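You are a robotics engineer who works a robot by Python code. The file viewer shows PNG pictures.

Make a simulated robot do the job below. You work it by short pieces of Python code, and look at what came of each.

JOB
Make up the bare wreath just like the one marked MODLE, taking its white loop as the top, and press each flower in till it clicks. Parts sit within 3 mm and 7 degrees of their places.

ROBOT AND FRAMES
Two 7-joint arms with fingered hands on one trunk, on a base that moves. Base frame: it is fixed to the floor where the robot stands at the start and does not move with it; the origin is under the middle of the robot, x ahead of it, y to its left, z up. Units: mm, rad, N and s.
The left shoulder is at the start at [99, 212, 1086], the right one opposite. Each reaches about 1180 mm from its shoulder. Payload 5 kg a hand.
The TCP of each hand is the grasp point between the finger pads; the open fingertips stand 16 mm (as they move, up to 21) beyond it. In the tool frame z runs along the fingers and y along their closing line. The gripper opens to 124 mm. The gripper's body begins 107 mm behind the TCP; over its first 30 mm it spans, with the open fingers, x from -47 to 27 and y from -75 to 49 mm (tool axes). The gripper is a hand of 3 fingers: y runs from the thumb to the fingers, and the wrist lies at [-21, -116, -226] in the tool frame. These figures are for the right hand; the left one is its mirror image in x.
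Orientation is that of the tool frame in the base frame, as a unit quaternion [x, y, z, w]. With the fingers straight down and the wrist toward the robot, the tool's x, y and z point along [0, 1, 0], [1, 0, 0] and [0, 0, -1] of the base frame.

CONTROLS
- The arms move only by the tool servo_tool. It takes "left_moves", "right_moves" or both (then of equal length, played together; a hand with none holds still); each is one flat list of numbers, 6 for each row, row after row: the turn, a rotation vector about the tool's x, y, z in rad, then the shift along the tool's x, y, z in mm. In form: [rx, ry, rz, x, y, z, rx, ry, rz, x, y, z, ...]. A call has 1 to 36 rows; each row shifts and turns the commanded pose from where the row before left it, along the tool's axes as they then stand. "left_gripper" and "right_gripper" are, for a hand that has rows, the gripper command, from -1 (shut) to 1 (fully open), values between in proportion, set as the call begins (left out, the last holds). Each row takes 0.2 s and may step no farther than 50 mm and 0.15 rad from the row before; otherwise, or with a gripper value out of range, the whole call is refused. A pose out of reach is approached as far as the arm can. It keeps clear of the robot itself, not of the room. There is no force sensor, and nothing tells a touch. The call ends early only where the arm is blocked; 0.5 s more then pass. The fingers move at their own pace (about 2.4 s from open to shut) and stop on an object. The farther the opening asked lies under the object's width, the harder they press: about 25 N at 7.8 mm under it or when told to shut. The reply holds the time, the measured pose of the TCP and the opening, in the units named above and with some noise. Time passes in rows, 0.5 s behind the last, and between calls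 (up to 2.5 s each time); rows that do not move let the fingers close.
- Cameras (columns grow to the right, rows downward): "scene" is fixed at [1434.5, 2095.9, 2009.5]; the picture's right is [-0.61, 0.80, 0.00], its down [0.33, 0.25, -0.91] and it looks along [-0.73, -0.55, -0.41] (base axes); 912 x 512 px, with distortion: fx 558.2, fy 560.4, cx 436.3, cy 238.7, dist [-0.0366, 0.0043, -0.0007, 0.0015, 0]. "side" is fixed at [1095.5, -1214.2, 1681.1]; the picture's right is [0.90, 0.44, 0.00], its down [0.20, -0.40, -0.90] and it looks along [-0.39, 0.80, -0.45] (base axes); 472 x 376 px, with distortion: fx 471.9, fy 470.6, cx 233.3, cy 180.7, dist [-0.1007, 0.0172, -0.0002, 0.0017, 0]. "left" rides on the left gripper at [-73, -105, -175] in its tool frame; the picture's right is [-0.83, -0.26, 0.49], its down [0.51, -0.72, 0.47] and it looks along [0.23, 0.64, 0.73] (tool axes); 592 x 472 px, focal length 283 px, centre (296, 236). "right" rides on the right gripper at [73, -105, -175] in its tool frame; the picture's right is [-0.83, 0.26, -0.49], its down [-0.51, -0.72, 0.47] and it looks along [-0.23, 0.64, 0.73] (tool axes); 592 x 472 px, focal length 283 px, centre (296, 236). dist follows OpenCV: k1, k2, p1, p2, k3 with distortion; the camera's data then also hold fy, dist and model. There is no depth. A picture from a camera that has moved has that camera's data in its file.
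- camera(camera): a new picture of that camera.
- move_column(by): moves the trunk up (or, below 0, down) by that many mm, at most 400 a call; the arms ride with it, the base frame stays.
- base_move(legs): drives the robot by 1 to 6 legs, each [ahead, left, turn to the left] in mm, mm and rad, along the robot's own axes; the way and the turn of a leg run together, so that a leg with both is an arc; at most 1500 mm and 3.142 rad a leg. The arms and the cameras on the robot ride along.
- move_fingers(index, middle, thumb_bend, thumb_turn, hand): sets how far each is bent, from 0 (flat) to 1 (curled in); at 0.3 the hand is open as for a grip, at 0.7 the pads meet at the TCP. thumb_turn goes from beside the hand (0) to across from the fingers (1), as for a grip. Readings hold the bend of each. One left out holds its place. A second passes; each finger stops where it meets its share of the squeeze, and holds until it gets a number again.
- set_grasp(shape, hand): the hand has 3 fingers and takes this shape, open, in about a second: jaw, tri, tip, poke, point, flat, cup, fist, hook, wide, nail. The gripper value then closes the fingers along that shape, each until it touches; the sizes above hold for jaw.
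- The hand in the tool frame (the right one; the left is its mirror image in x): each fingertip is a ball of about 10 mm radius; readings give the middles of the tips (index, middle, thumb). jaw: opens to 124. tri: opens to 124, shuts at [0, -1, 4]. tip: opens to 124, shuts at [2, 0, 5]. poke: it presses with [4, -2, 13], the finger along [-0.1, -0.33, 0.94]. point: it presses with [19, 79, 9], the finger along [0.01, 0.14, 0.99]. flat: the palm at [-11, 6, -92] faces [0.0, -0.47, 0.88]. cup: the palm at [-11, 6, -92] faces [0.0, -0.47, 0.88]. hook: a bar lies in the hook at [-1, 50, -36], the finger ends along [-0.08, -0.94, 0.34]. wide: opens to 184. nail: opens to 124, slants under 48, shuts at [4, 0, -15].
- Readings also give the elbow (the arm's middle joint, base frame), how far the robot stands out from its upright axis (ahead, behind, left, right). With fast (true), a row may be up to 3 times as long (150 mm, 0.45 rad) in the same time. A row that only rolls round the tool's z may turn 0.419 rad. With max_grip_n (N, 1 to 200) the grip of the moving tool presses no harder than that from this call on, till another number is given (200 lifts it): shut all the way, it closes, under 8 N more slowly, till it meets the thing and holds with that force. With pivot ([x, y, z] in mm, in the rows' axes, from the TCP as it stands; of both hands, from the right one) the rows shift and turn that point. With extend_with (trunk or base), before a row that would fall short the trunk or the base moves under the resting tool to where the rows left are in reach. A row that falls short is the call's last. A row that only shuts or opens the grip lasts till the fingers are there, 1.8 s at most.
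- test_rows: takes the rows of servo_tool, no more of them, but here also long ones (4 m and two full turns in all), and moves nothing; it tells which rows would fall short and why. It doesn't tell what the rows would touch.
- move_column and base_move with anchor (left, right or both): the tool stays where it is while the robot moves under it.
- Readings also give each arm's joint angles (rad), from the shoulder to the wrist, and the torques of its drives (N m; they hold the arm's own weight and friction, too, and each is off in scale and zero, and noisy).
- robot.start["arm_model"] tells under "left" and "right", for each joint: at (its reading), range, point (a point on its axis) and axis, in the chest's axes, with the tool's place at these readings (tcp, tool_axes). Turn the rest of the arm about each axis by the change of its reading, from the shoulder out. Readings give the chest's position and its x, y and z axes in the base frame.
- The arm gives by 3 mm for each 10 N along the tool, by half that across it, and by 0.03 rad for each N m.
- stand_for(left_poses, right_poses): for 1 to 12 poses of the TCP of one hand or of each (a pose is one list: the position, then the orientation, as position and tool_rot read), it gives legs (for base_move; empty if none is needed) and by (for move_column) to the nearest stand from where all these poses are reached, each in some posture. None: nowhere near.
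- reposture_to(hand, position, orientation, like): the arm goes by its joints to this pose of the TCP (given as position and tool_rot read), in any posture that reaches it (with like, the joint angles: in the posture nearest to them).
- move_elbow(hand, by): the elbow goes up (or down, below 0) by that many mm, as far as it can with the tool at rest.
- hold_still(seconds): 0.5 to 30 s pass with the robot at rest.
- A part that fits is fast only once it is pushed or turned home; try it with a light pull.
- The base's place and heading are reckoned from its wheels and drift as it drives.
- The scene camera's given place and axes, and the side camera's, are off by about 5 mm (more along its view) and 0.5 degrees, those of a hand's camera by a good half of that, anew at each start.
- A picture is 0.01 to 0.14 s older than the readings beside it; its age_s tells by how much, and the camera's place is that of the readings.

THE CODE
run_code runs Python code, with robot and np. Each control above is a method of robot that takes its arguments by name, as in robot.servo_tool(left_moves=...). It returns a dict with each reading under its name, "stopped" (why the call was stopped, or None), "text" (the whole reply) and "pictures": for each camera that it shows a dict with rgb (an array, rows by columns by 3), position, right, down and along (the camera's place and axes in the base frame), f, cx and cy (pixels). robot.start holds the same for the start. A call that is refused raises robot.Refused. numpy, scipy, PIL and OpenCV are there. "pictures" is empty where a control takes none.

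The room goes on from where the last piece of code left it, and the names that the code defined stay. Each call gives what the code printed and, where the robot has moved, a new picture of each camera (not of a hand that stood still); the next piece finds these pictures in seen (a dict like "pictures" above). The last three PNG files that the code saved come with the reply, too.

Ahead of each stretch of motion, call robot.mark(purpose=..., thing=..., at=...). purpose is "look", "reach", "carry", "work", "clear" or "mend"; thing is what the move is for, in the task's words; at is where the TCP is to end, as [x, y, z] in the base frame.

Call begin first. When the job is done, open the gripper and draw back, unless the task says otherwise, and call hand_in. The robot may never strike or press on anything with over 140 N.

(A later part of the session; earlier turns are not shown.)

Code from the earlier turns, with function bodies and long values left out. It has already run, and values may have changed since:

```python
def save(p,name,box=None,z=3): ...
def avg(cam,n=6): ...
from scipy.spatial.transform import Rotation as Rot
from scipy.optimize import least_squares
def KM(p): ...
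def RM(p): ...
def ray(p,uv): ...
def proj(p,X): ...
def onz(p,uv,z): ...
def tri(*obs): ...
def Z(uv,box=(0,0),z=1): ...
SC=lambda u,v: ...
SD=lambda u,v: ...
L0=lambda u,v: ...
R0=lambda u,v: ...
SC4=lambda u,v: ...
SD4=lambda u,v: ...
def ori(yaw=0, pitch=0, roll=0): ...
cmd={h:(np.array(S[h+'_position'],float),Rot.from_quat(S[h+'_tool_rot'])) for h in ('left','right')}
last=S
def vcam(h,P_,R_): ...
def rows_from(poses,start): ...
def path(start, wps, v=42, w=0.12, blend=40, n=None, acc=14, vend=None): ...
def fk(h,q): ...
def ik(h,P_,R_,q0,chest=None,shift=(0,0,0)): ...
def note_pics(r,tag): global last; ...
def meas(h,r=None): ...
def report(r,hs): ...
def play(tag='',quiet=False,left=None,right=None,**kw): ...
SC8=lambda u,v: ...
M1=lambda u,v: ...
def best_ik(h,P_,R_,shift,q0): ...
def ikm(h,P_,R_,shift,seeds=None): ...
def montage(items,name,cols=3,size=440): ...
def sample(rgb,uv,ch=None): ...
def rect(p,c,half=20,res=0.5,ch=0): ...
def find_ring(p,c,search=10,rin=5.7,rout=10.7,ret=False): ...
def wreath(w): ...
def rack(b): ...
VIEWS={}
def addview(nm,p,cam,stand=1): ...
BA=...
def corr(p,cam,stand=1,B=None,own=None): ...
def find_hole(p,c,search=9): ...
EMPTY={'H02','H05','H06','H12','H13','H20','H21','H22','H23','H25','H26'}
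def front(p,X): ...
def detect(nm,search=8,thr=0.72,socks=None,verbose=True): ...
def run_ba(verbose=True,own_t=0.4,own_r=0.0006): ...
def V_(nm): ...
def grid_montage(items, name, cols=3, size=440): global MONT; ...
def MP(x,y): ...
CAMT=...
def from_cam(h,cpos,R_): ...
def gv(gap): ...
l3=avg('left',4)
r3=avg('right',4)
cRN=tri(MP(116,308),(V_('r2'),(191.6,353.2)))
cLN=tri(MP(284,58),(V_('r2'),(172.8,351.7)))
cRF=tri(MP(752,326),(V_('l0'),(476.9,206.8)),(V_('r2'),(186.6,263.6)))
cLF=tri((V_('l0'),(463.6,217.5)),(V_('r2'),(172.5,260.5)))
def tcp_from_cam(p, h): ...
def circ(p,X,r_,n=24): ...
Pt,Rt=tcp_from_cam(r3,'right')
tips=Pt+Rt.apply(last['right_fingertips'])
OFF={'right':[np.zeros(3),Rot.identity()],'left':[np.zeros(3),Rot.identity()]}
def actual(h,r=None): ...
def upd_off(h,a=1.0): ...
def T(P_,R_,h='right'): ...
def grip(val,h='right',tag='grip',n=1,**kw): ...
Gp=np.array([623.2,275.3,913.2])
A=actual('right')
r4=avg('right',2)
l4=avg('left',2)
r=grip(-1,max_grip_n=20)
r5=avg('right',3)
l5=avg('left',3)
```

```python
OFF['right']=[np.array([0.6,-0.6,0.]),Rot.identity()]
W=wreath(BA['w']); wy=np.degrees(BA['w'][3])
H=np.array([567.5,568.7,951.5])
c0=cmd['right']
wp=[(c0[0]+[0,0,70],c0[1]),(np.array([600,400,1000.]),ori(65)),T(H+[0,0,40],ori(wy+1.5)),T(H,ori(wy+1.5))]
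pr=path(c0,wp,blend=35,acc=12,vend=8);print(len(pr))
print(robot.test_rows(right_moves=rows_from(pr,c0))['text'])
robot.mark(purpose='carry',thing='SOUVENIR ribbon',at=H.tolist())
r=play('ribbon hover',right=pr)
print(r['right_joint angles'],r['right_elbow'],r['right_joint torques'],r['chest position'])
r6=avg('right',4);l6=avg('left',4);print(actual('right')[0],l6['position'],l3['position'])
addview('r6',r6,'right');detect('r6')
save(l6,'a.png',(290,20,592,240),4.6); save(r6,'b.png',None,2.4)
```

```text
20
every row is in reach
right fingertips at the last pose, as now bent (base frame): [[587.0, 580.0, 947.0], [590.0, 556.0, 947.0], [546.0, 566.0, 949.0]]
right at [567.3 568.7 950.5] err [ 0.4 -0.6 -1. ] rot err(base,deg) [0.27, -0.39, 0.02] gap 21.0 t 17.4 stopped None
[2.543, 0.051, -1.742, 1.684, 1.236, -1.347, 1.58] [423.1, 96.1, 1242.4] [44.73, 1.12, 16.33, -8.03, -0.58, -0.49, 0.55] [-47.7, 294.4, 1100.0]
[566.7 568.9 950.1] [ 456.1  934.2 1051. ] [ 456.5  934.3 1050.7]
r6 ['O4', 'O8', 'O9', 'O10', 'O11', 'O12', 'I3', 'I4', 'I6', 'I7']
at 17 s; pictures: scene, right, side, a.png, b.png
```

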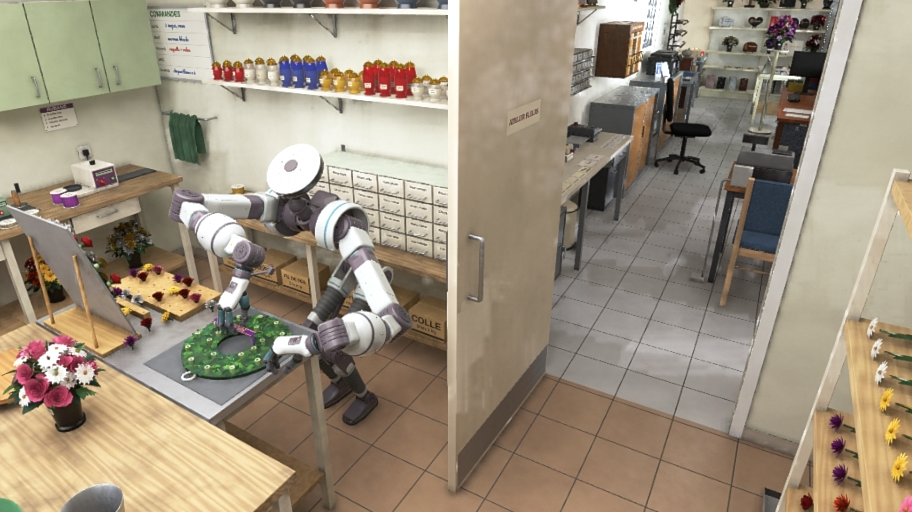

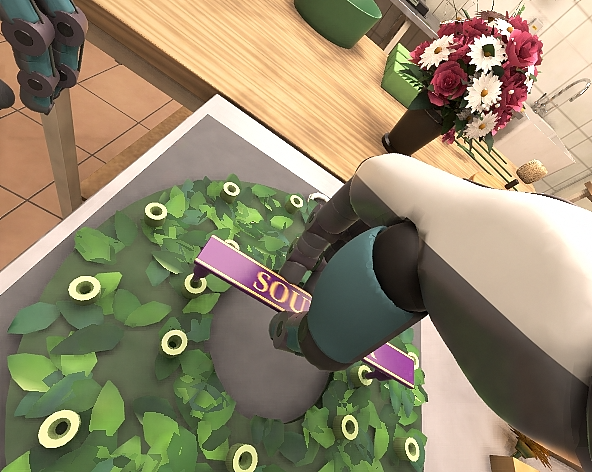

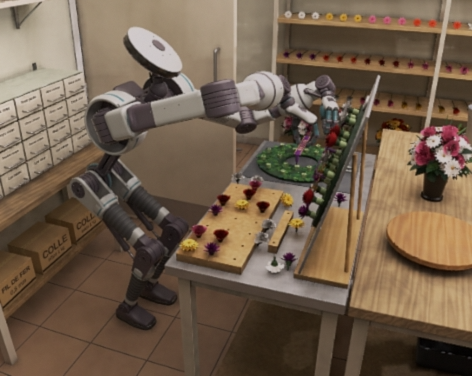

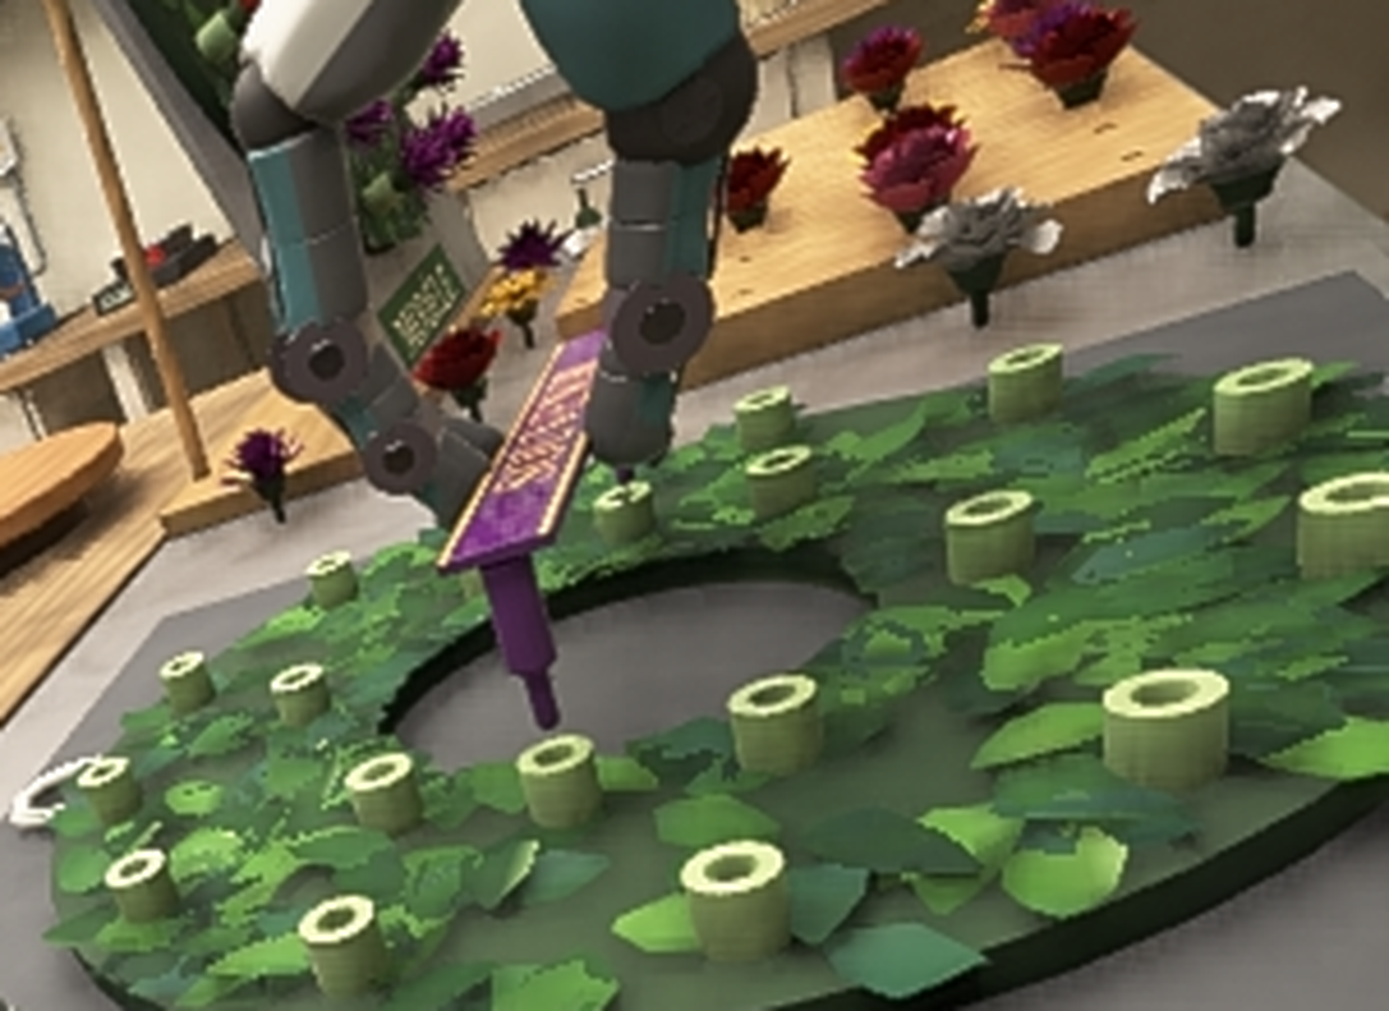

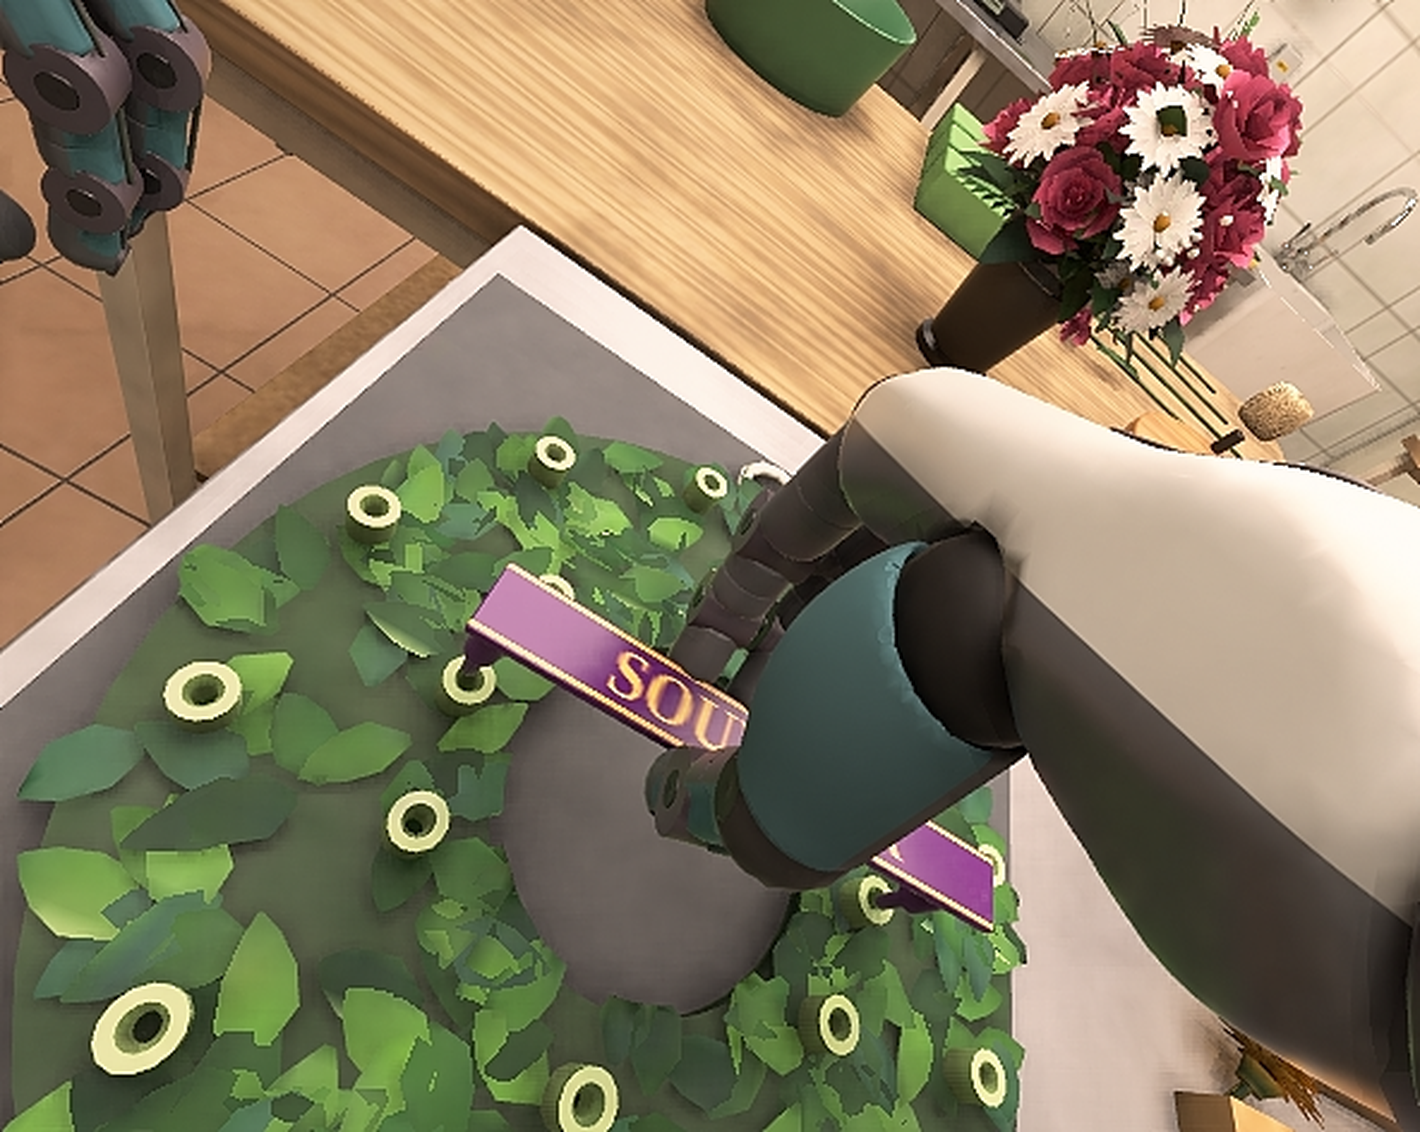

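```python
addview('l6',l6,'left');detect('l6',search=4)
run_ba(verbose=False);W=wreath(BA['w'])
def axis_marks(p,X,h=(0,8,16)): return proj(p,[X+[0,0,a] for a in h])
Lp,Rp=V_('l6'),V_('r6')
grid_montage([(Lp,tuple(proj(Lp,W['I7']+[0,0,8])),16,axis_marks(Lp,W['I7'])),(Lp,tuple(proj(Lp,W['I3']+[0,0,8])),16,axis_marks(Lp,W['I3'])),(Rp,tuple(proj(Rp,W['I7']+[0,0,8])),16,axis_marks(Rp,W['I7'])),(Rp,tuple(proj(Rp,W['I3']+[0,0,8])),16,axis_marks(Rp,W['I3']))],'a.png',cols=2,size=640)
```

```text
l6 ['O1', 'O5', 'O6', 'O8', 'O9', 'O10', 'O11', 'O12', 'I1', 'I3', 'I4', 'I5', 'I6', 'I7', 'I8', 'H06']
wreath [569.9 544.7 892.8   0.1 159.6  94.8  91.8] 6.35 sd [0.3 0.4 0.9]
rack [532.4 -17.6 888.4   0.1  70.   70. ] 6.37 sd [0.6 0.6 0.9]
left [ 0.6  0.8 -2.2] [0.03, -0.0, 0.05] sd [0.9 0.7 0.7]
right [ 3.2 -3.   4. ] [0.09, -0.13, 0.08] sd [0.5 0.8 0.7]
scene [ 8.1 -0.6 -0.4] [-0.08, -0.23, 0.32] sd [2.8 3.1 4.2]
side [ 1.9 -3.1  9.2] [-0.04, 0.37, -0.18] sd [3.2 3.2 4.6]
drift [-2.   7.1] 0.09
at 17 s; pictures: a.png
```

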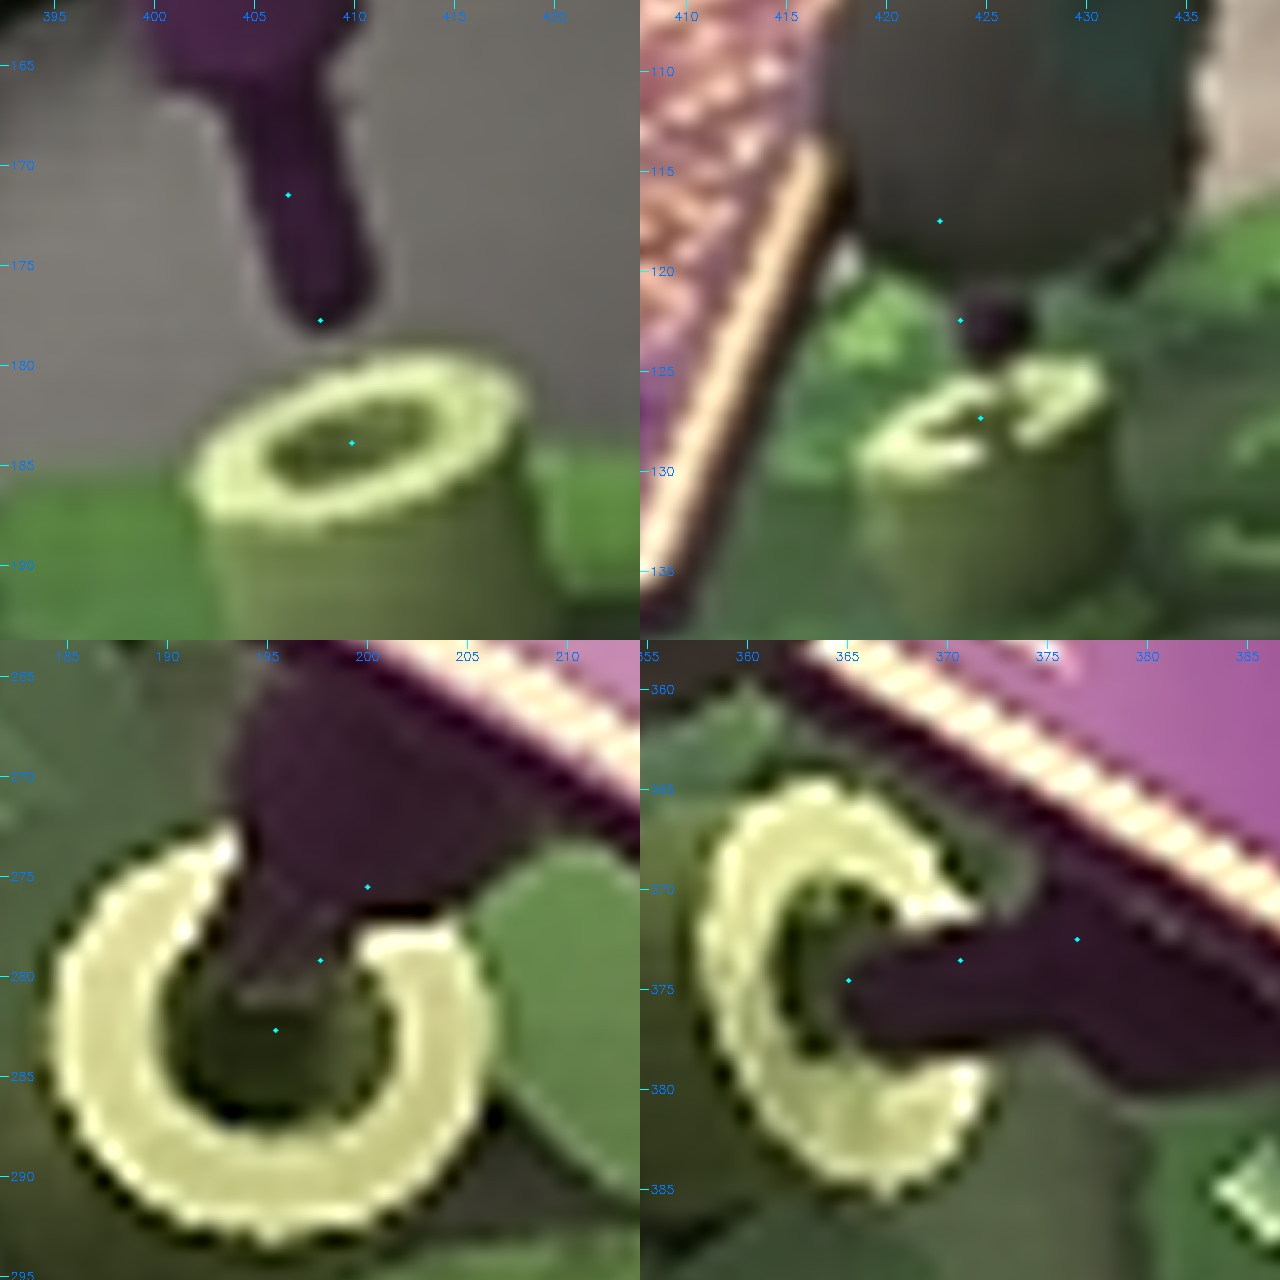

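```python
tS=tri(MP(328,312),MP(278,955)); tR=tri(MP(1000,340),MP(890,1000))
print(tS,tS[0]-W['I7']); print(tR,tR[0]-W['I3'])
A=actual('right'); print(A[0], (A[1]*ori(0).inv()).as_rotvec(degrees=True))
```

```text
(array([558.5, 637.3, 901.9]), array([0.1, 0.1])) [-1.2  1.4  9.1]
(array([577. , 455.7, 899.2]), array([0.1, 0.1])) [-3.   2.2  6.4]
[566.7 568.9 950.1] [ 0.2 -0.2  7.8]
at 17 s; pictures: none, as the robot has not moved
```

```python
c0=cmd['right']
Rn=Rot.from_euler('z',0.56,degrees=True)*Rot.from_euler('x',-0.84,degrees=True)*c0[1]
d=np.array([1.9,-1.1,0])
pr=[(c0[0]+d+[0,0,-2],Rn),(c0[0]+d+[0,0,-5],Rn),(c0[0]+d+[0,0,-9],Rn),(c0[0]+d+[0,0,-13],Rn)]
robot.mark(purpose='carry',thing='SOUVENIR ribbon',at=(c0[0]+d+[0,0,-13]).tolist())
r=play('ribbon in',right=pr);print(actual('right')[0],r['right_joint torques'],r['right_fingertips'])
def look2(pts,hl=22,hr=22,name='a.png',n=3,size=640):
    global Lp,Rp
    Lp=corr(avg('left',n),'left',own=VIEWS['l6'].get('own'));Rp=corr(avg('right',n),'right')
    it=[(Lp,tuple(proj(Lp,X+[0,0,12])),hl,axis_marks(Lp,X)) for X in pts]+[(Rp,tuple(proj(Rp,X+[0,0,12])),hr,axis_marks(Rp,X)) for X in pts]
    grid_montage(it,name,cols=2,size=size)
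look2([W['I7'],W['I3']],size=500)
```

```text
right at [569.7 567.9 938.5] err [ 0.9 -0.3  0. ] rot err(base,deg) [0.29, -0.28, -0.06] gap 21.1 t 18.6 stopped None
[569.8 568.4 939. ] [44.89, 0.77, 15.9, -7.78, -0.68, -0.2, 0.63] [[9.0, 19.1, 4.6], [-15.8, 18.7, 4.8], [0.8, -21.9, 2.5]]
at 19 s; pictures: scene, right, side, a.png
```

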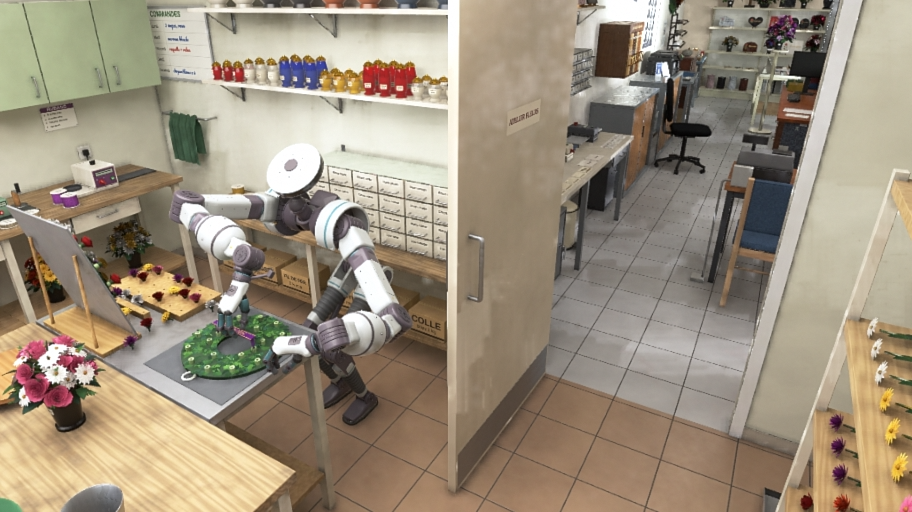

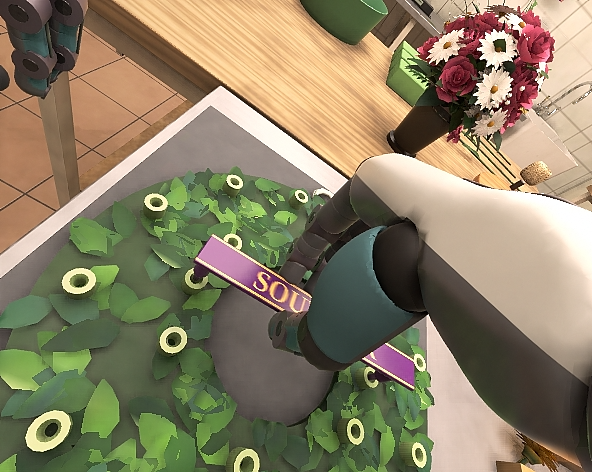

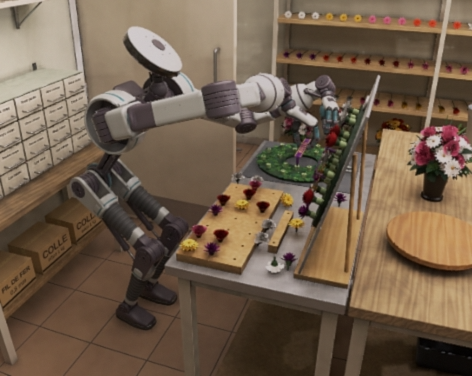

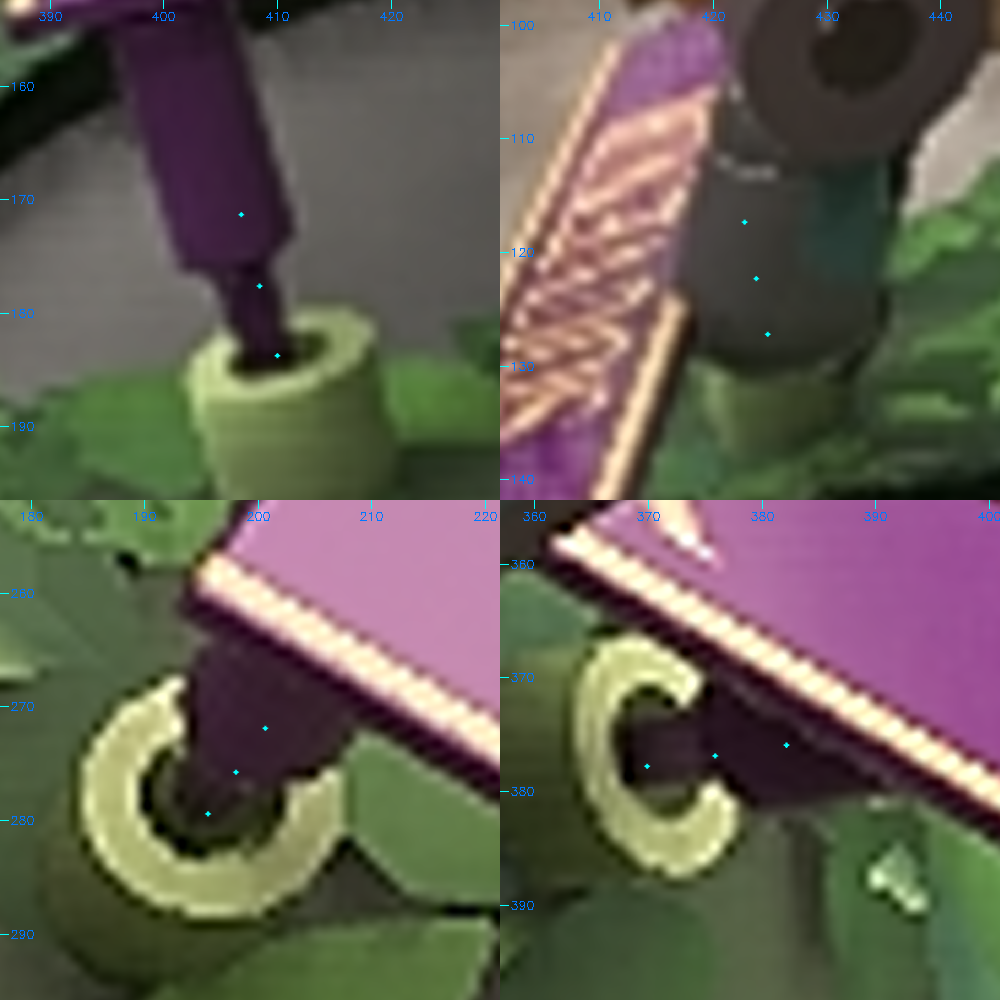

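```python
c0=cmd['right']
d=np.array([-0.7,-0.4,0])
pr=[(c0[0]+d+[0,0,-z],c0[1]) for z in (3,6,9,12,14.5,16.5,17)]
robot.mark(purpose='work',thing='SOUVENIR ribbon',at=(c0[0]+[0,0,-11]).tolist())
r=play('ribbon press',right=pr);print(actual('right')[0],r['right_joint torques'],r['right_fingertips'])
look2([W['I7'],W['I3']],size=500)
```

```text
right at [567.7 568.3 926.8] err [-0.4  0.5  5.3] rot err(base,deg) [0.47, -0.43, -0.06] gap 21.1 t 20.2 stopped None
[568.6 568.2 926.4] [37.8, 0.15, 13.1, -5.51, 0.05, -0.7, 0.43] [[9.0, 19.1, 4.6], [-15.1, 18.0, 4.6], [0.8, -21.9, 2.5]]
at 20 s; pictures: scene, right, side, a.png
```

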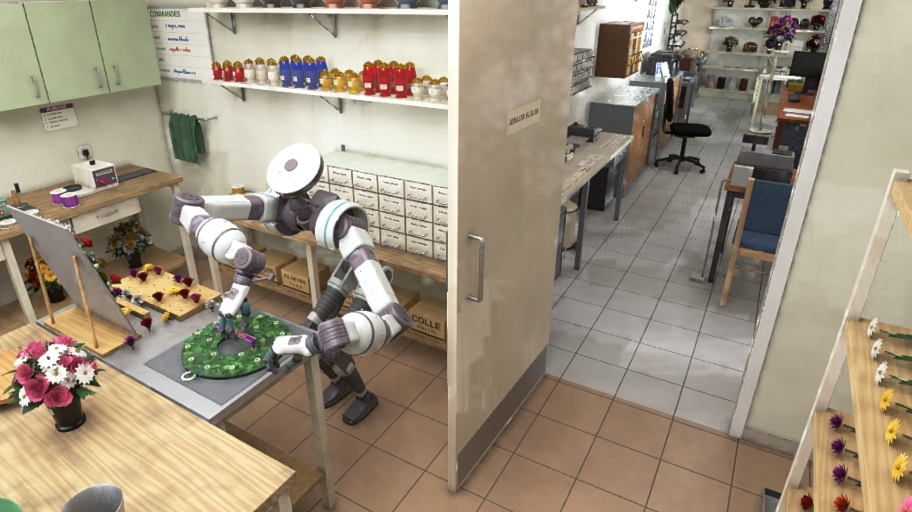

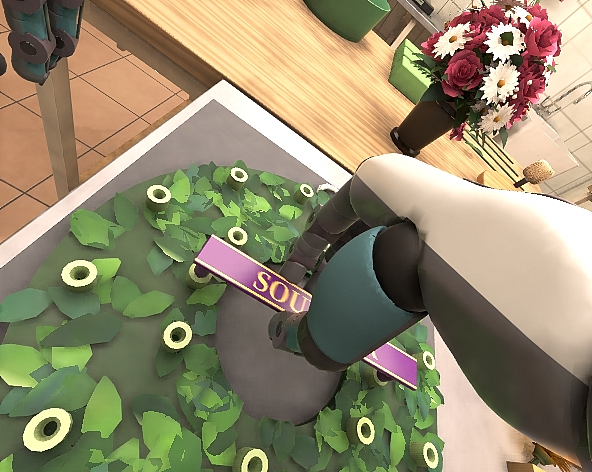

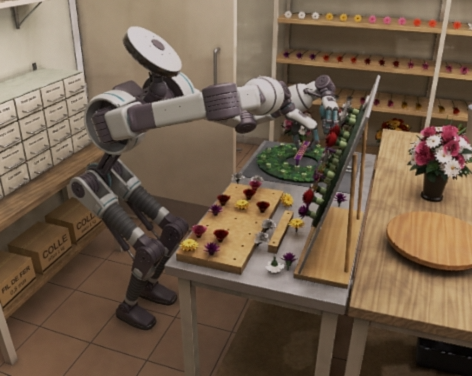

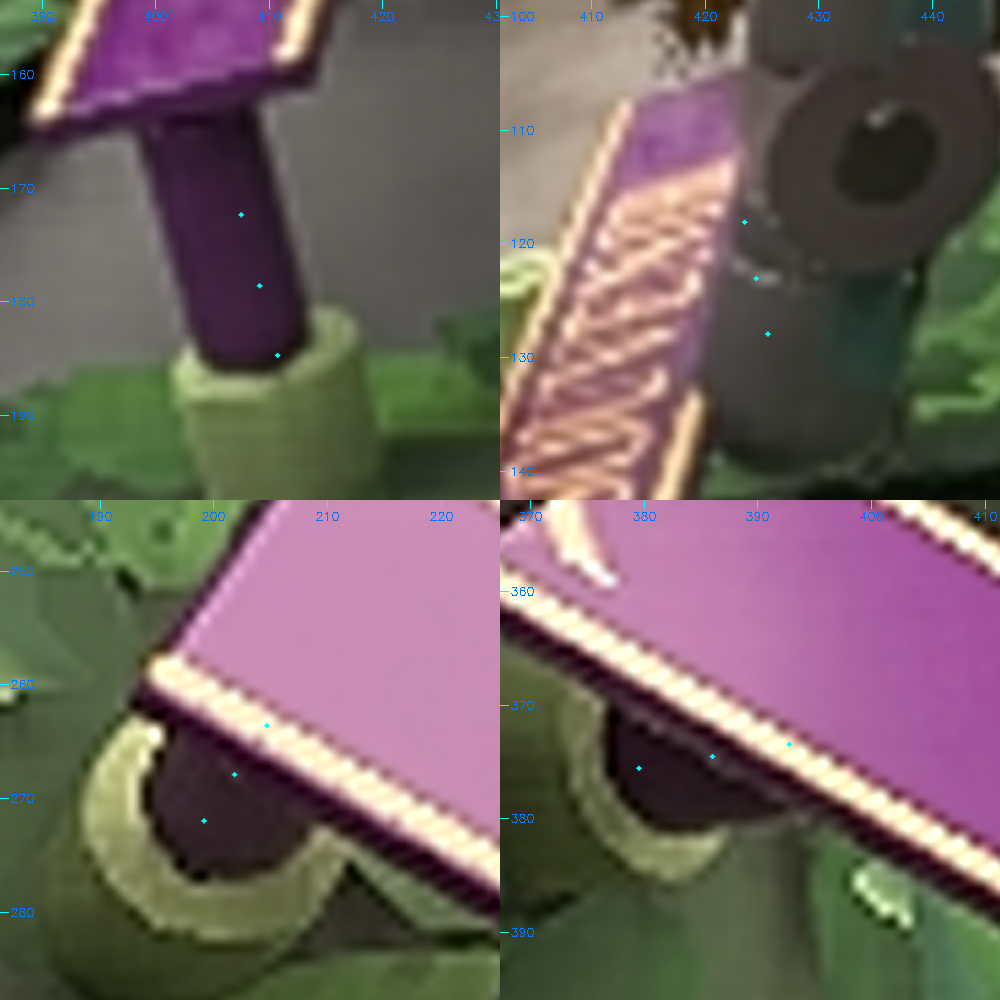

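```python
USED=set(['I3','I7'])
def refine(p,cam,verbose=False,skip=(),thr=0.72,search=4,minn=3):
    q=corr(p,cam); W_=wreath(BA['w']); Hh=rack(BA['b']); obs=[]
    for k,X in W_.items():
        if k in USED or k in skip or not front(q,X): continue
        f=find_ring(q,X,search=search,rin=4.7,rout=9.3)
        if f and f[1]>thr: obs.append((k,X,f[0]))
    for k,X in Hh.items():
        if k in EMPTY and front(q,X) and cam=='right':
            f=find_hole(q,X,search=search)
            if f and f[1]>0.8: obs.append((k,X,f[0]))
    if len(obs)<1:
        if verbose: print(cam,'no marks')
        return q
    Xs=np.array([o[1] for o in obs]);U=np.array([o[2] for o in obs])
    def res(c):
        e=((np.atleast_2d(proj(corr(p,cam,own=c),Xs))-U)/0.15).ravel(); e=np.sign(e)*np.sqrt(8*(np.sqrt(1+e**2/4)-1))
        return np.r_[e,c/np.r_[[.5]*3,[.001]*3]]
    s=least_squares(res,np.zeros(6),x_scale=np.r_[[1]*3,[.002]*3]); out=corr(p,cam,own=s.x)
    if verbose: print(cam,len(obs),'marks, rms %.2f'%np.sqrt(((np.atleast_2d(proj(out,Xs))-U)**2).mean()),s.x[:3],np.degrees(s.x[3:]).round(2).tolist())
    return out
def shot(cam,n=3,verbose=True,**kw):
    raw=avg(cam,n); q=refine(raw,cam,verbose,**kw); q['raw']=raw; return q
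La=shot('left');Ra=shot('right')
def ribbon_outline(z):
    c=(W['I3']+W['I7'])/2; u=(W['I7']-W['I3']);u/=np.linalg.norm(u); v=np.array([-u[1],u[0],0])
    cs=[c+a*100*u+b*12.5*v+[0,0,z] for a,b in((1,1),(1,-1),(-1,-1),(-1,1),(1,1))]
    return np.vstack([np.linspace(a,b,4) for a,b in zip(cs[:-1],cs[1:])])
def rim(X,r_=9.2,z=0):
    t=np.linspace(0,2*np.pi,30); return X+np.c_[r_*np.cos(t),r_*np.sin(t),z+0*t]
def show_rib(L,R,name='a.png',z=34):
    it=[]
    for p in (L,R):
        for k in('I7','I3'): it.append((p,tuple(proj(p,W[k]+[0,0,18])),22,proj(p,ribbon_outline(z)),proj(p,rim(W[k]))))
    grid_montage(it,name,cols=2,size=600)
show_rib(La,Ra)
```

```text
left 13 marks, rms 0.07 [0.8 0.2 0. ] [-0.05, 0.11, 0.01]
right 9 marks, rms 0.14 [-0.7  0.1 -1.3] [-0.07, -0.02, 0.11]
at 20 s; pictures: a.png
```

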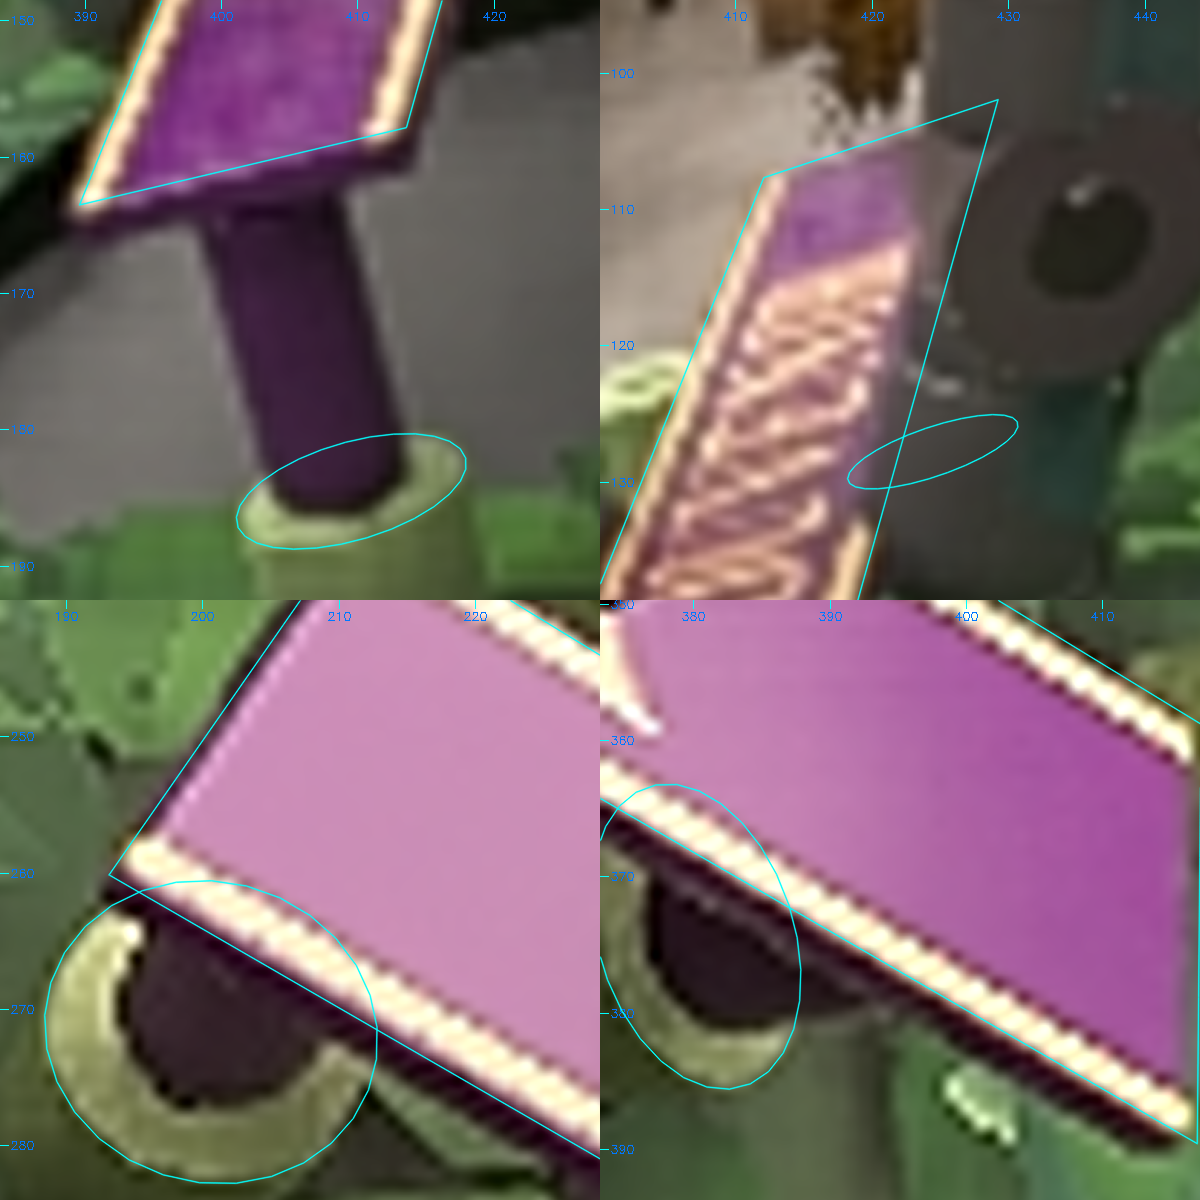

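```python
c0=cmd['right']
robot.mark(purpose='work',thing='SOUVENIR ribbon',at=[568.5,568,926])
r=play('ribbon press2',right=[(c0[0]+[0,0,-z],c0[1]) for z in (2,4,4.5)]);print(actual('right')[0],r['right_joint torques'],r['right_fingertips'])
Lb=shot('left');Rb=shot('right')
c0=cmd['right'];z0=c0[0][2]
r=play('ribbon pull',right=[(np.r_[c0[0][:2],z],c0[1]) for z in (z0+4,z0+8,927.5,929.5)]);print(actual('right')[0],r['right_joint torques'],r['right_fingertips'])
Lc=shot('left');Rc=shot('right')
it=[]
for L in (La,Lb,Lc):
    for k in('I7','I3'): it.append((L,tuple(proj(L,W[k]+[0,0,18])),22,proj(L,ribbon_outline(33.5)),proj(L,rim(W[k]))))
grid_montage([it[i] for i in (0,2,4,1,3,5)],'a.png',cols=3,size=460)
```

```text
right at [568.3 567.5 917.2] err [ 0.2 -0.3  0.2] rot err(base,deg) [0.21, -0.2, -0.06] gap 13.4 t 21.3 stopped None
[567.8 567.8 917.4] [45.36, 1.0, 15.69, -7.51, -0.68, -0.3, 0.66] [[8.9, 9.7, 2.6], [-15.4, 9.2, 2.7], [1.6, -4.8, -0.5]]
left 13 marks, rms 0.07 [0.7 0.3 0.1] [-0.05, 0.11, 0.0]
right 7 marks, rms 0.12 [0.2 0.1 1.1] [0.02, -0.04, 0.01]
right at [568.7 566.7 928.9] err [ 0.6 -1.1 -0.6] rot err(base,deg) [0.12, -0.13, -0.29] gap 5.2 t 22.6 stopped None
[567.9 566.8 928.5] [46.55, 0.02, 17.19, -8.67, -0.81, 0.17, 0.58] [[9.1, 8.8, 2.4], [-15.1, 3.6, 2.6], [2.1, -6.5, 1.1]]
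left no marks
right 8 marks, rms 0.14 [1.9 2.3 0.1] [-0.18, 0.19, 0.24]
at 23 s; pictures: scene, right, side, a.png
```

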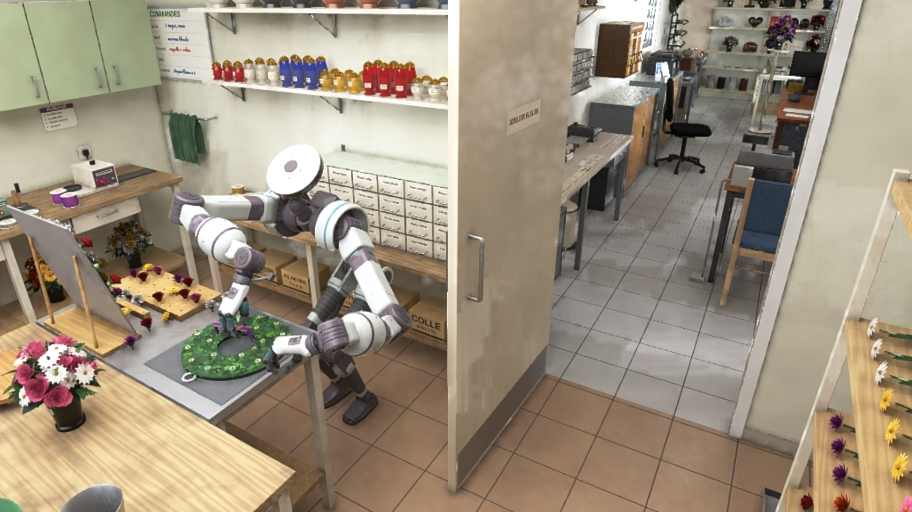

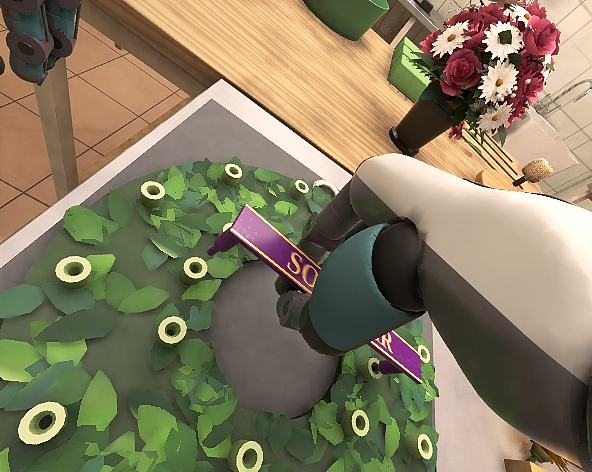

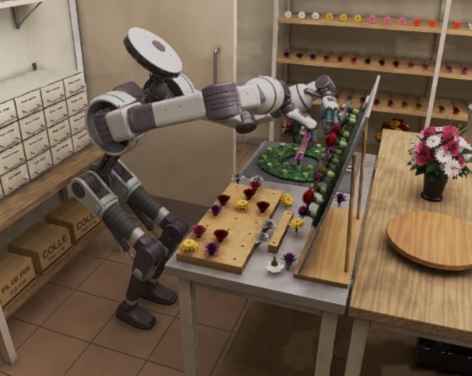

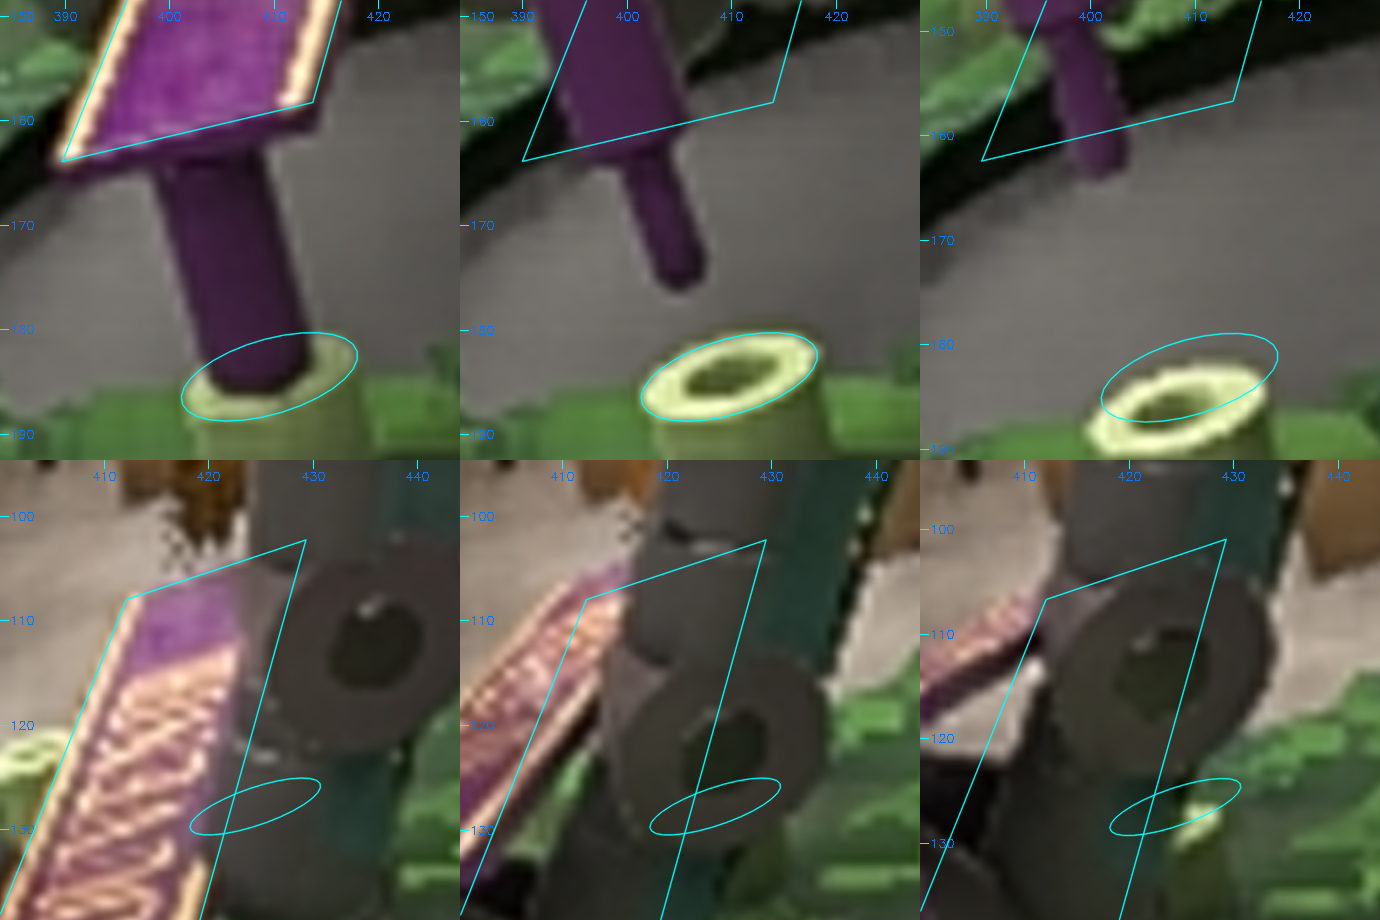

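```python
print(last['text'])
montage([(Lb,(410,130),75),(Lc,(410,130),75),(Rb,(305,290),135),(Rc,(305,290),135)],'a.png',cols=2,size=700)
sd2=avg('side',6);sc2=avg('scene',6)
montage([(sd2,(298,155),36),(sc2,(232,328),36)],'b.png',cols=2,size=700)
```

```text
time_s: 22.6
left_position: [595.0, 831.3, 918.2]
left_tool_rot: [0.925, 0.318, -0.017, 0.207]
left_finger_gap: 7.6
left_shape: jaw
left_bend: [0.67, 0.67, 0.68, 1.0]
left_fingertips: [[-7.5, 14.1, 4.9], [15.4, 14.1, 4.8], [0.5, -14.6, 4.0]]
left_joint angles: [1.194, 0.967, 0.086, 1.395, 1.812, -1.595, -0.782]
left_joint torques: [27.86, 31.81, 13.17, 6.74, 1.18, 0.82, 0.04]
left_elbow: [140.9, 897.9, 879.8]
right_position: [568.7, 566.7, 928.9]
right_tool_rot: [0.655, 0.755, -0.004, 0.005]
right_finger_gap: 5.2
right_shape: jaw
right_bend: [0.71, 0.72, 0.73, 1.0]
right_fingertips: [[9.1, 8.8, 2.4], [-15.1, 3.6, 2.6], [2.1, -6.5, 1.1]]
right_joint angles: [2.534, 0.045, -1.772, 1.688, 1.222, -1.328, 1.588]
right_joint torques: [46.55, 0.02, 17.19, -8.67, -0.81, 0.17, 0.58]
right_elbow: [426.6, 98.8, 1236.6]
right joints allow a turn about the tool's z of: [1.92, -3.491]
trunk travel left (down, up): [-277.0, 286.0]
robot x, y, heading: [-132.0, 292.2, 0.001]
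stands out: [784.0, 297.0, 807.0, 286.0]
chest position: [-47.8, 295.4, 1098.8]
chest axes: [[0.8076, 0.0023, -0.5898], [-0.0028, 1.0, 0.0], [0.5898, 0.0016, 0.8076]]
at 23 s; pictures: a.png, b.png
```

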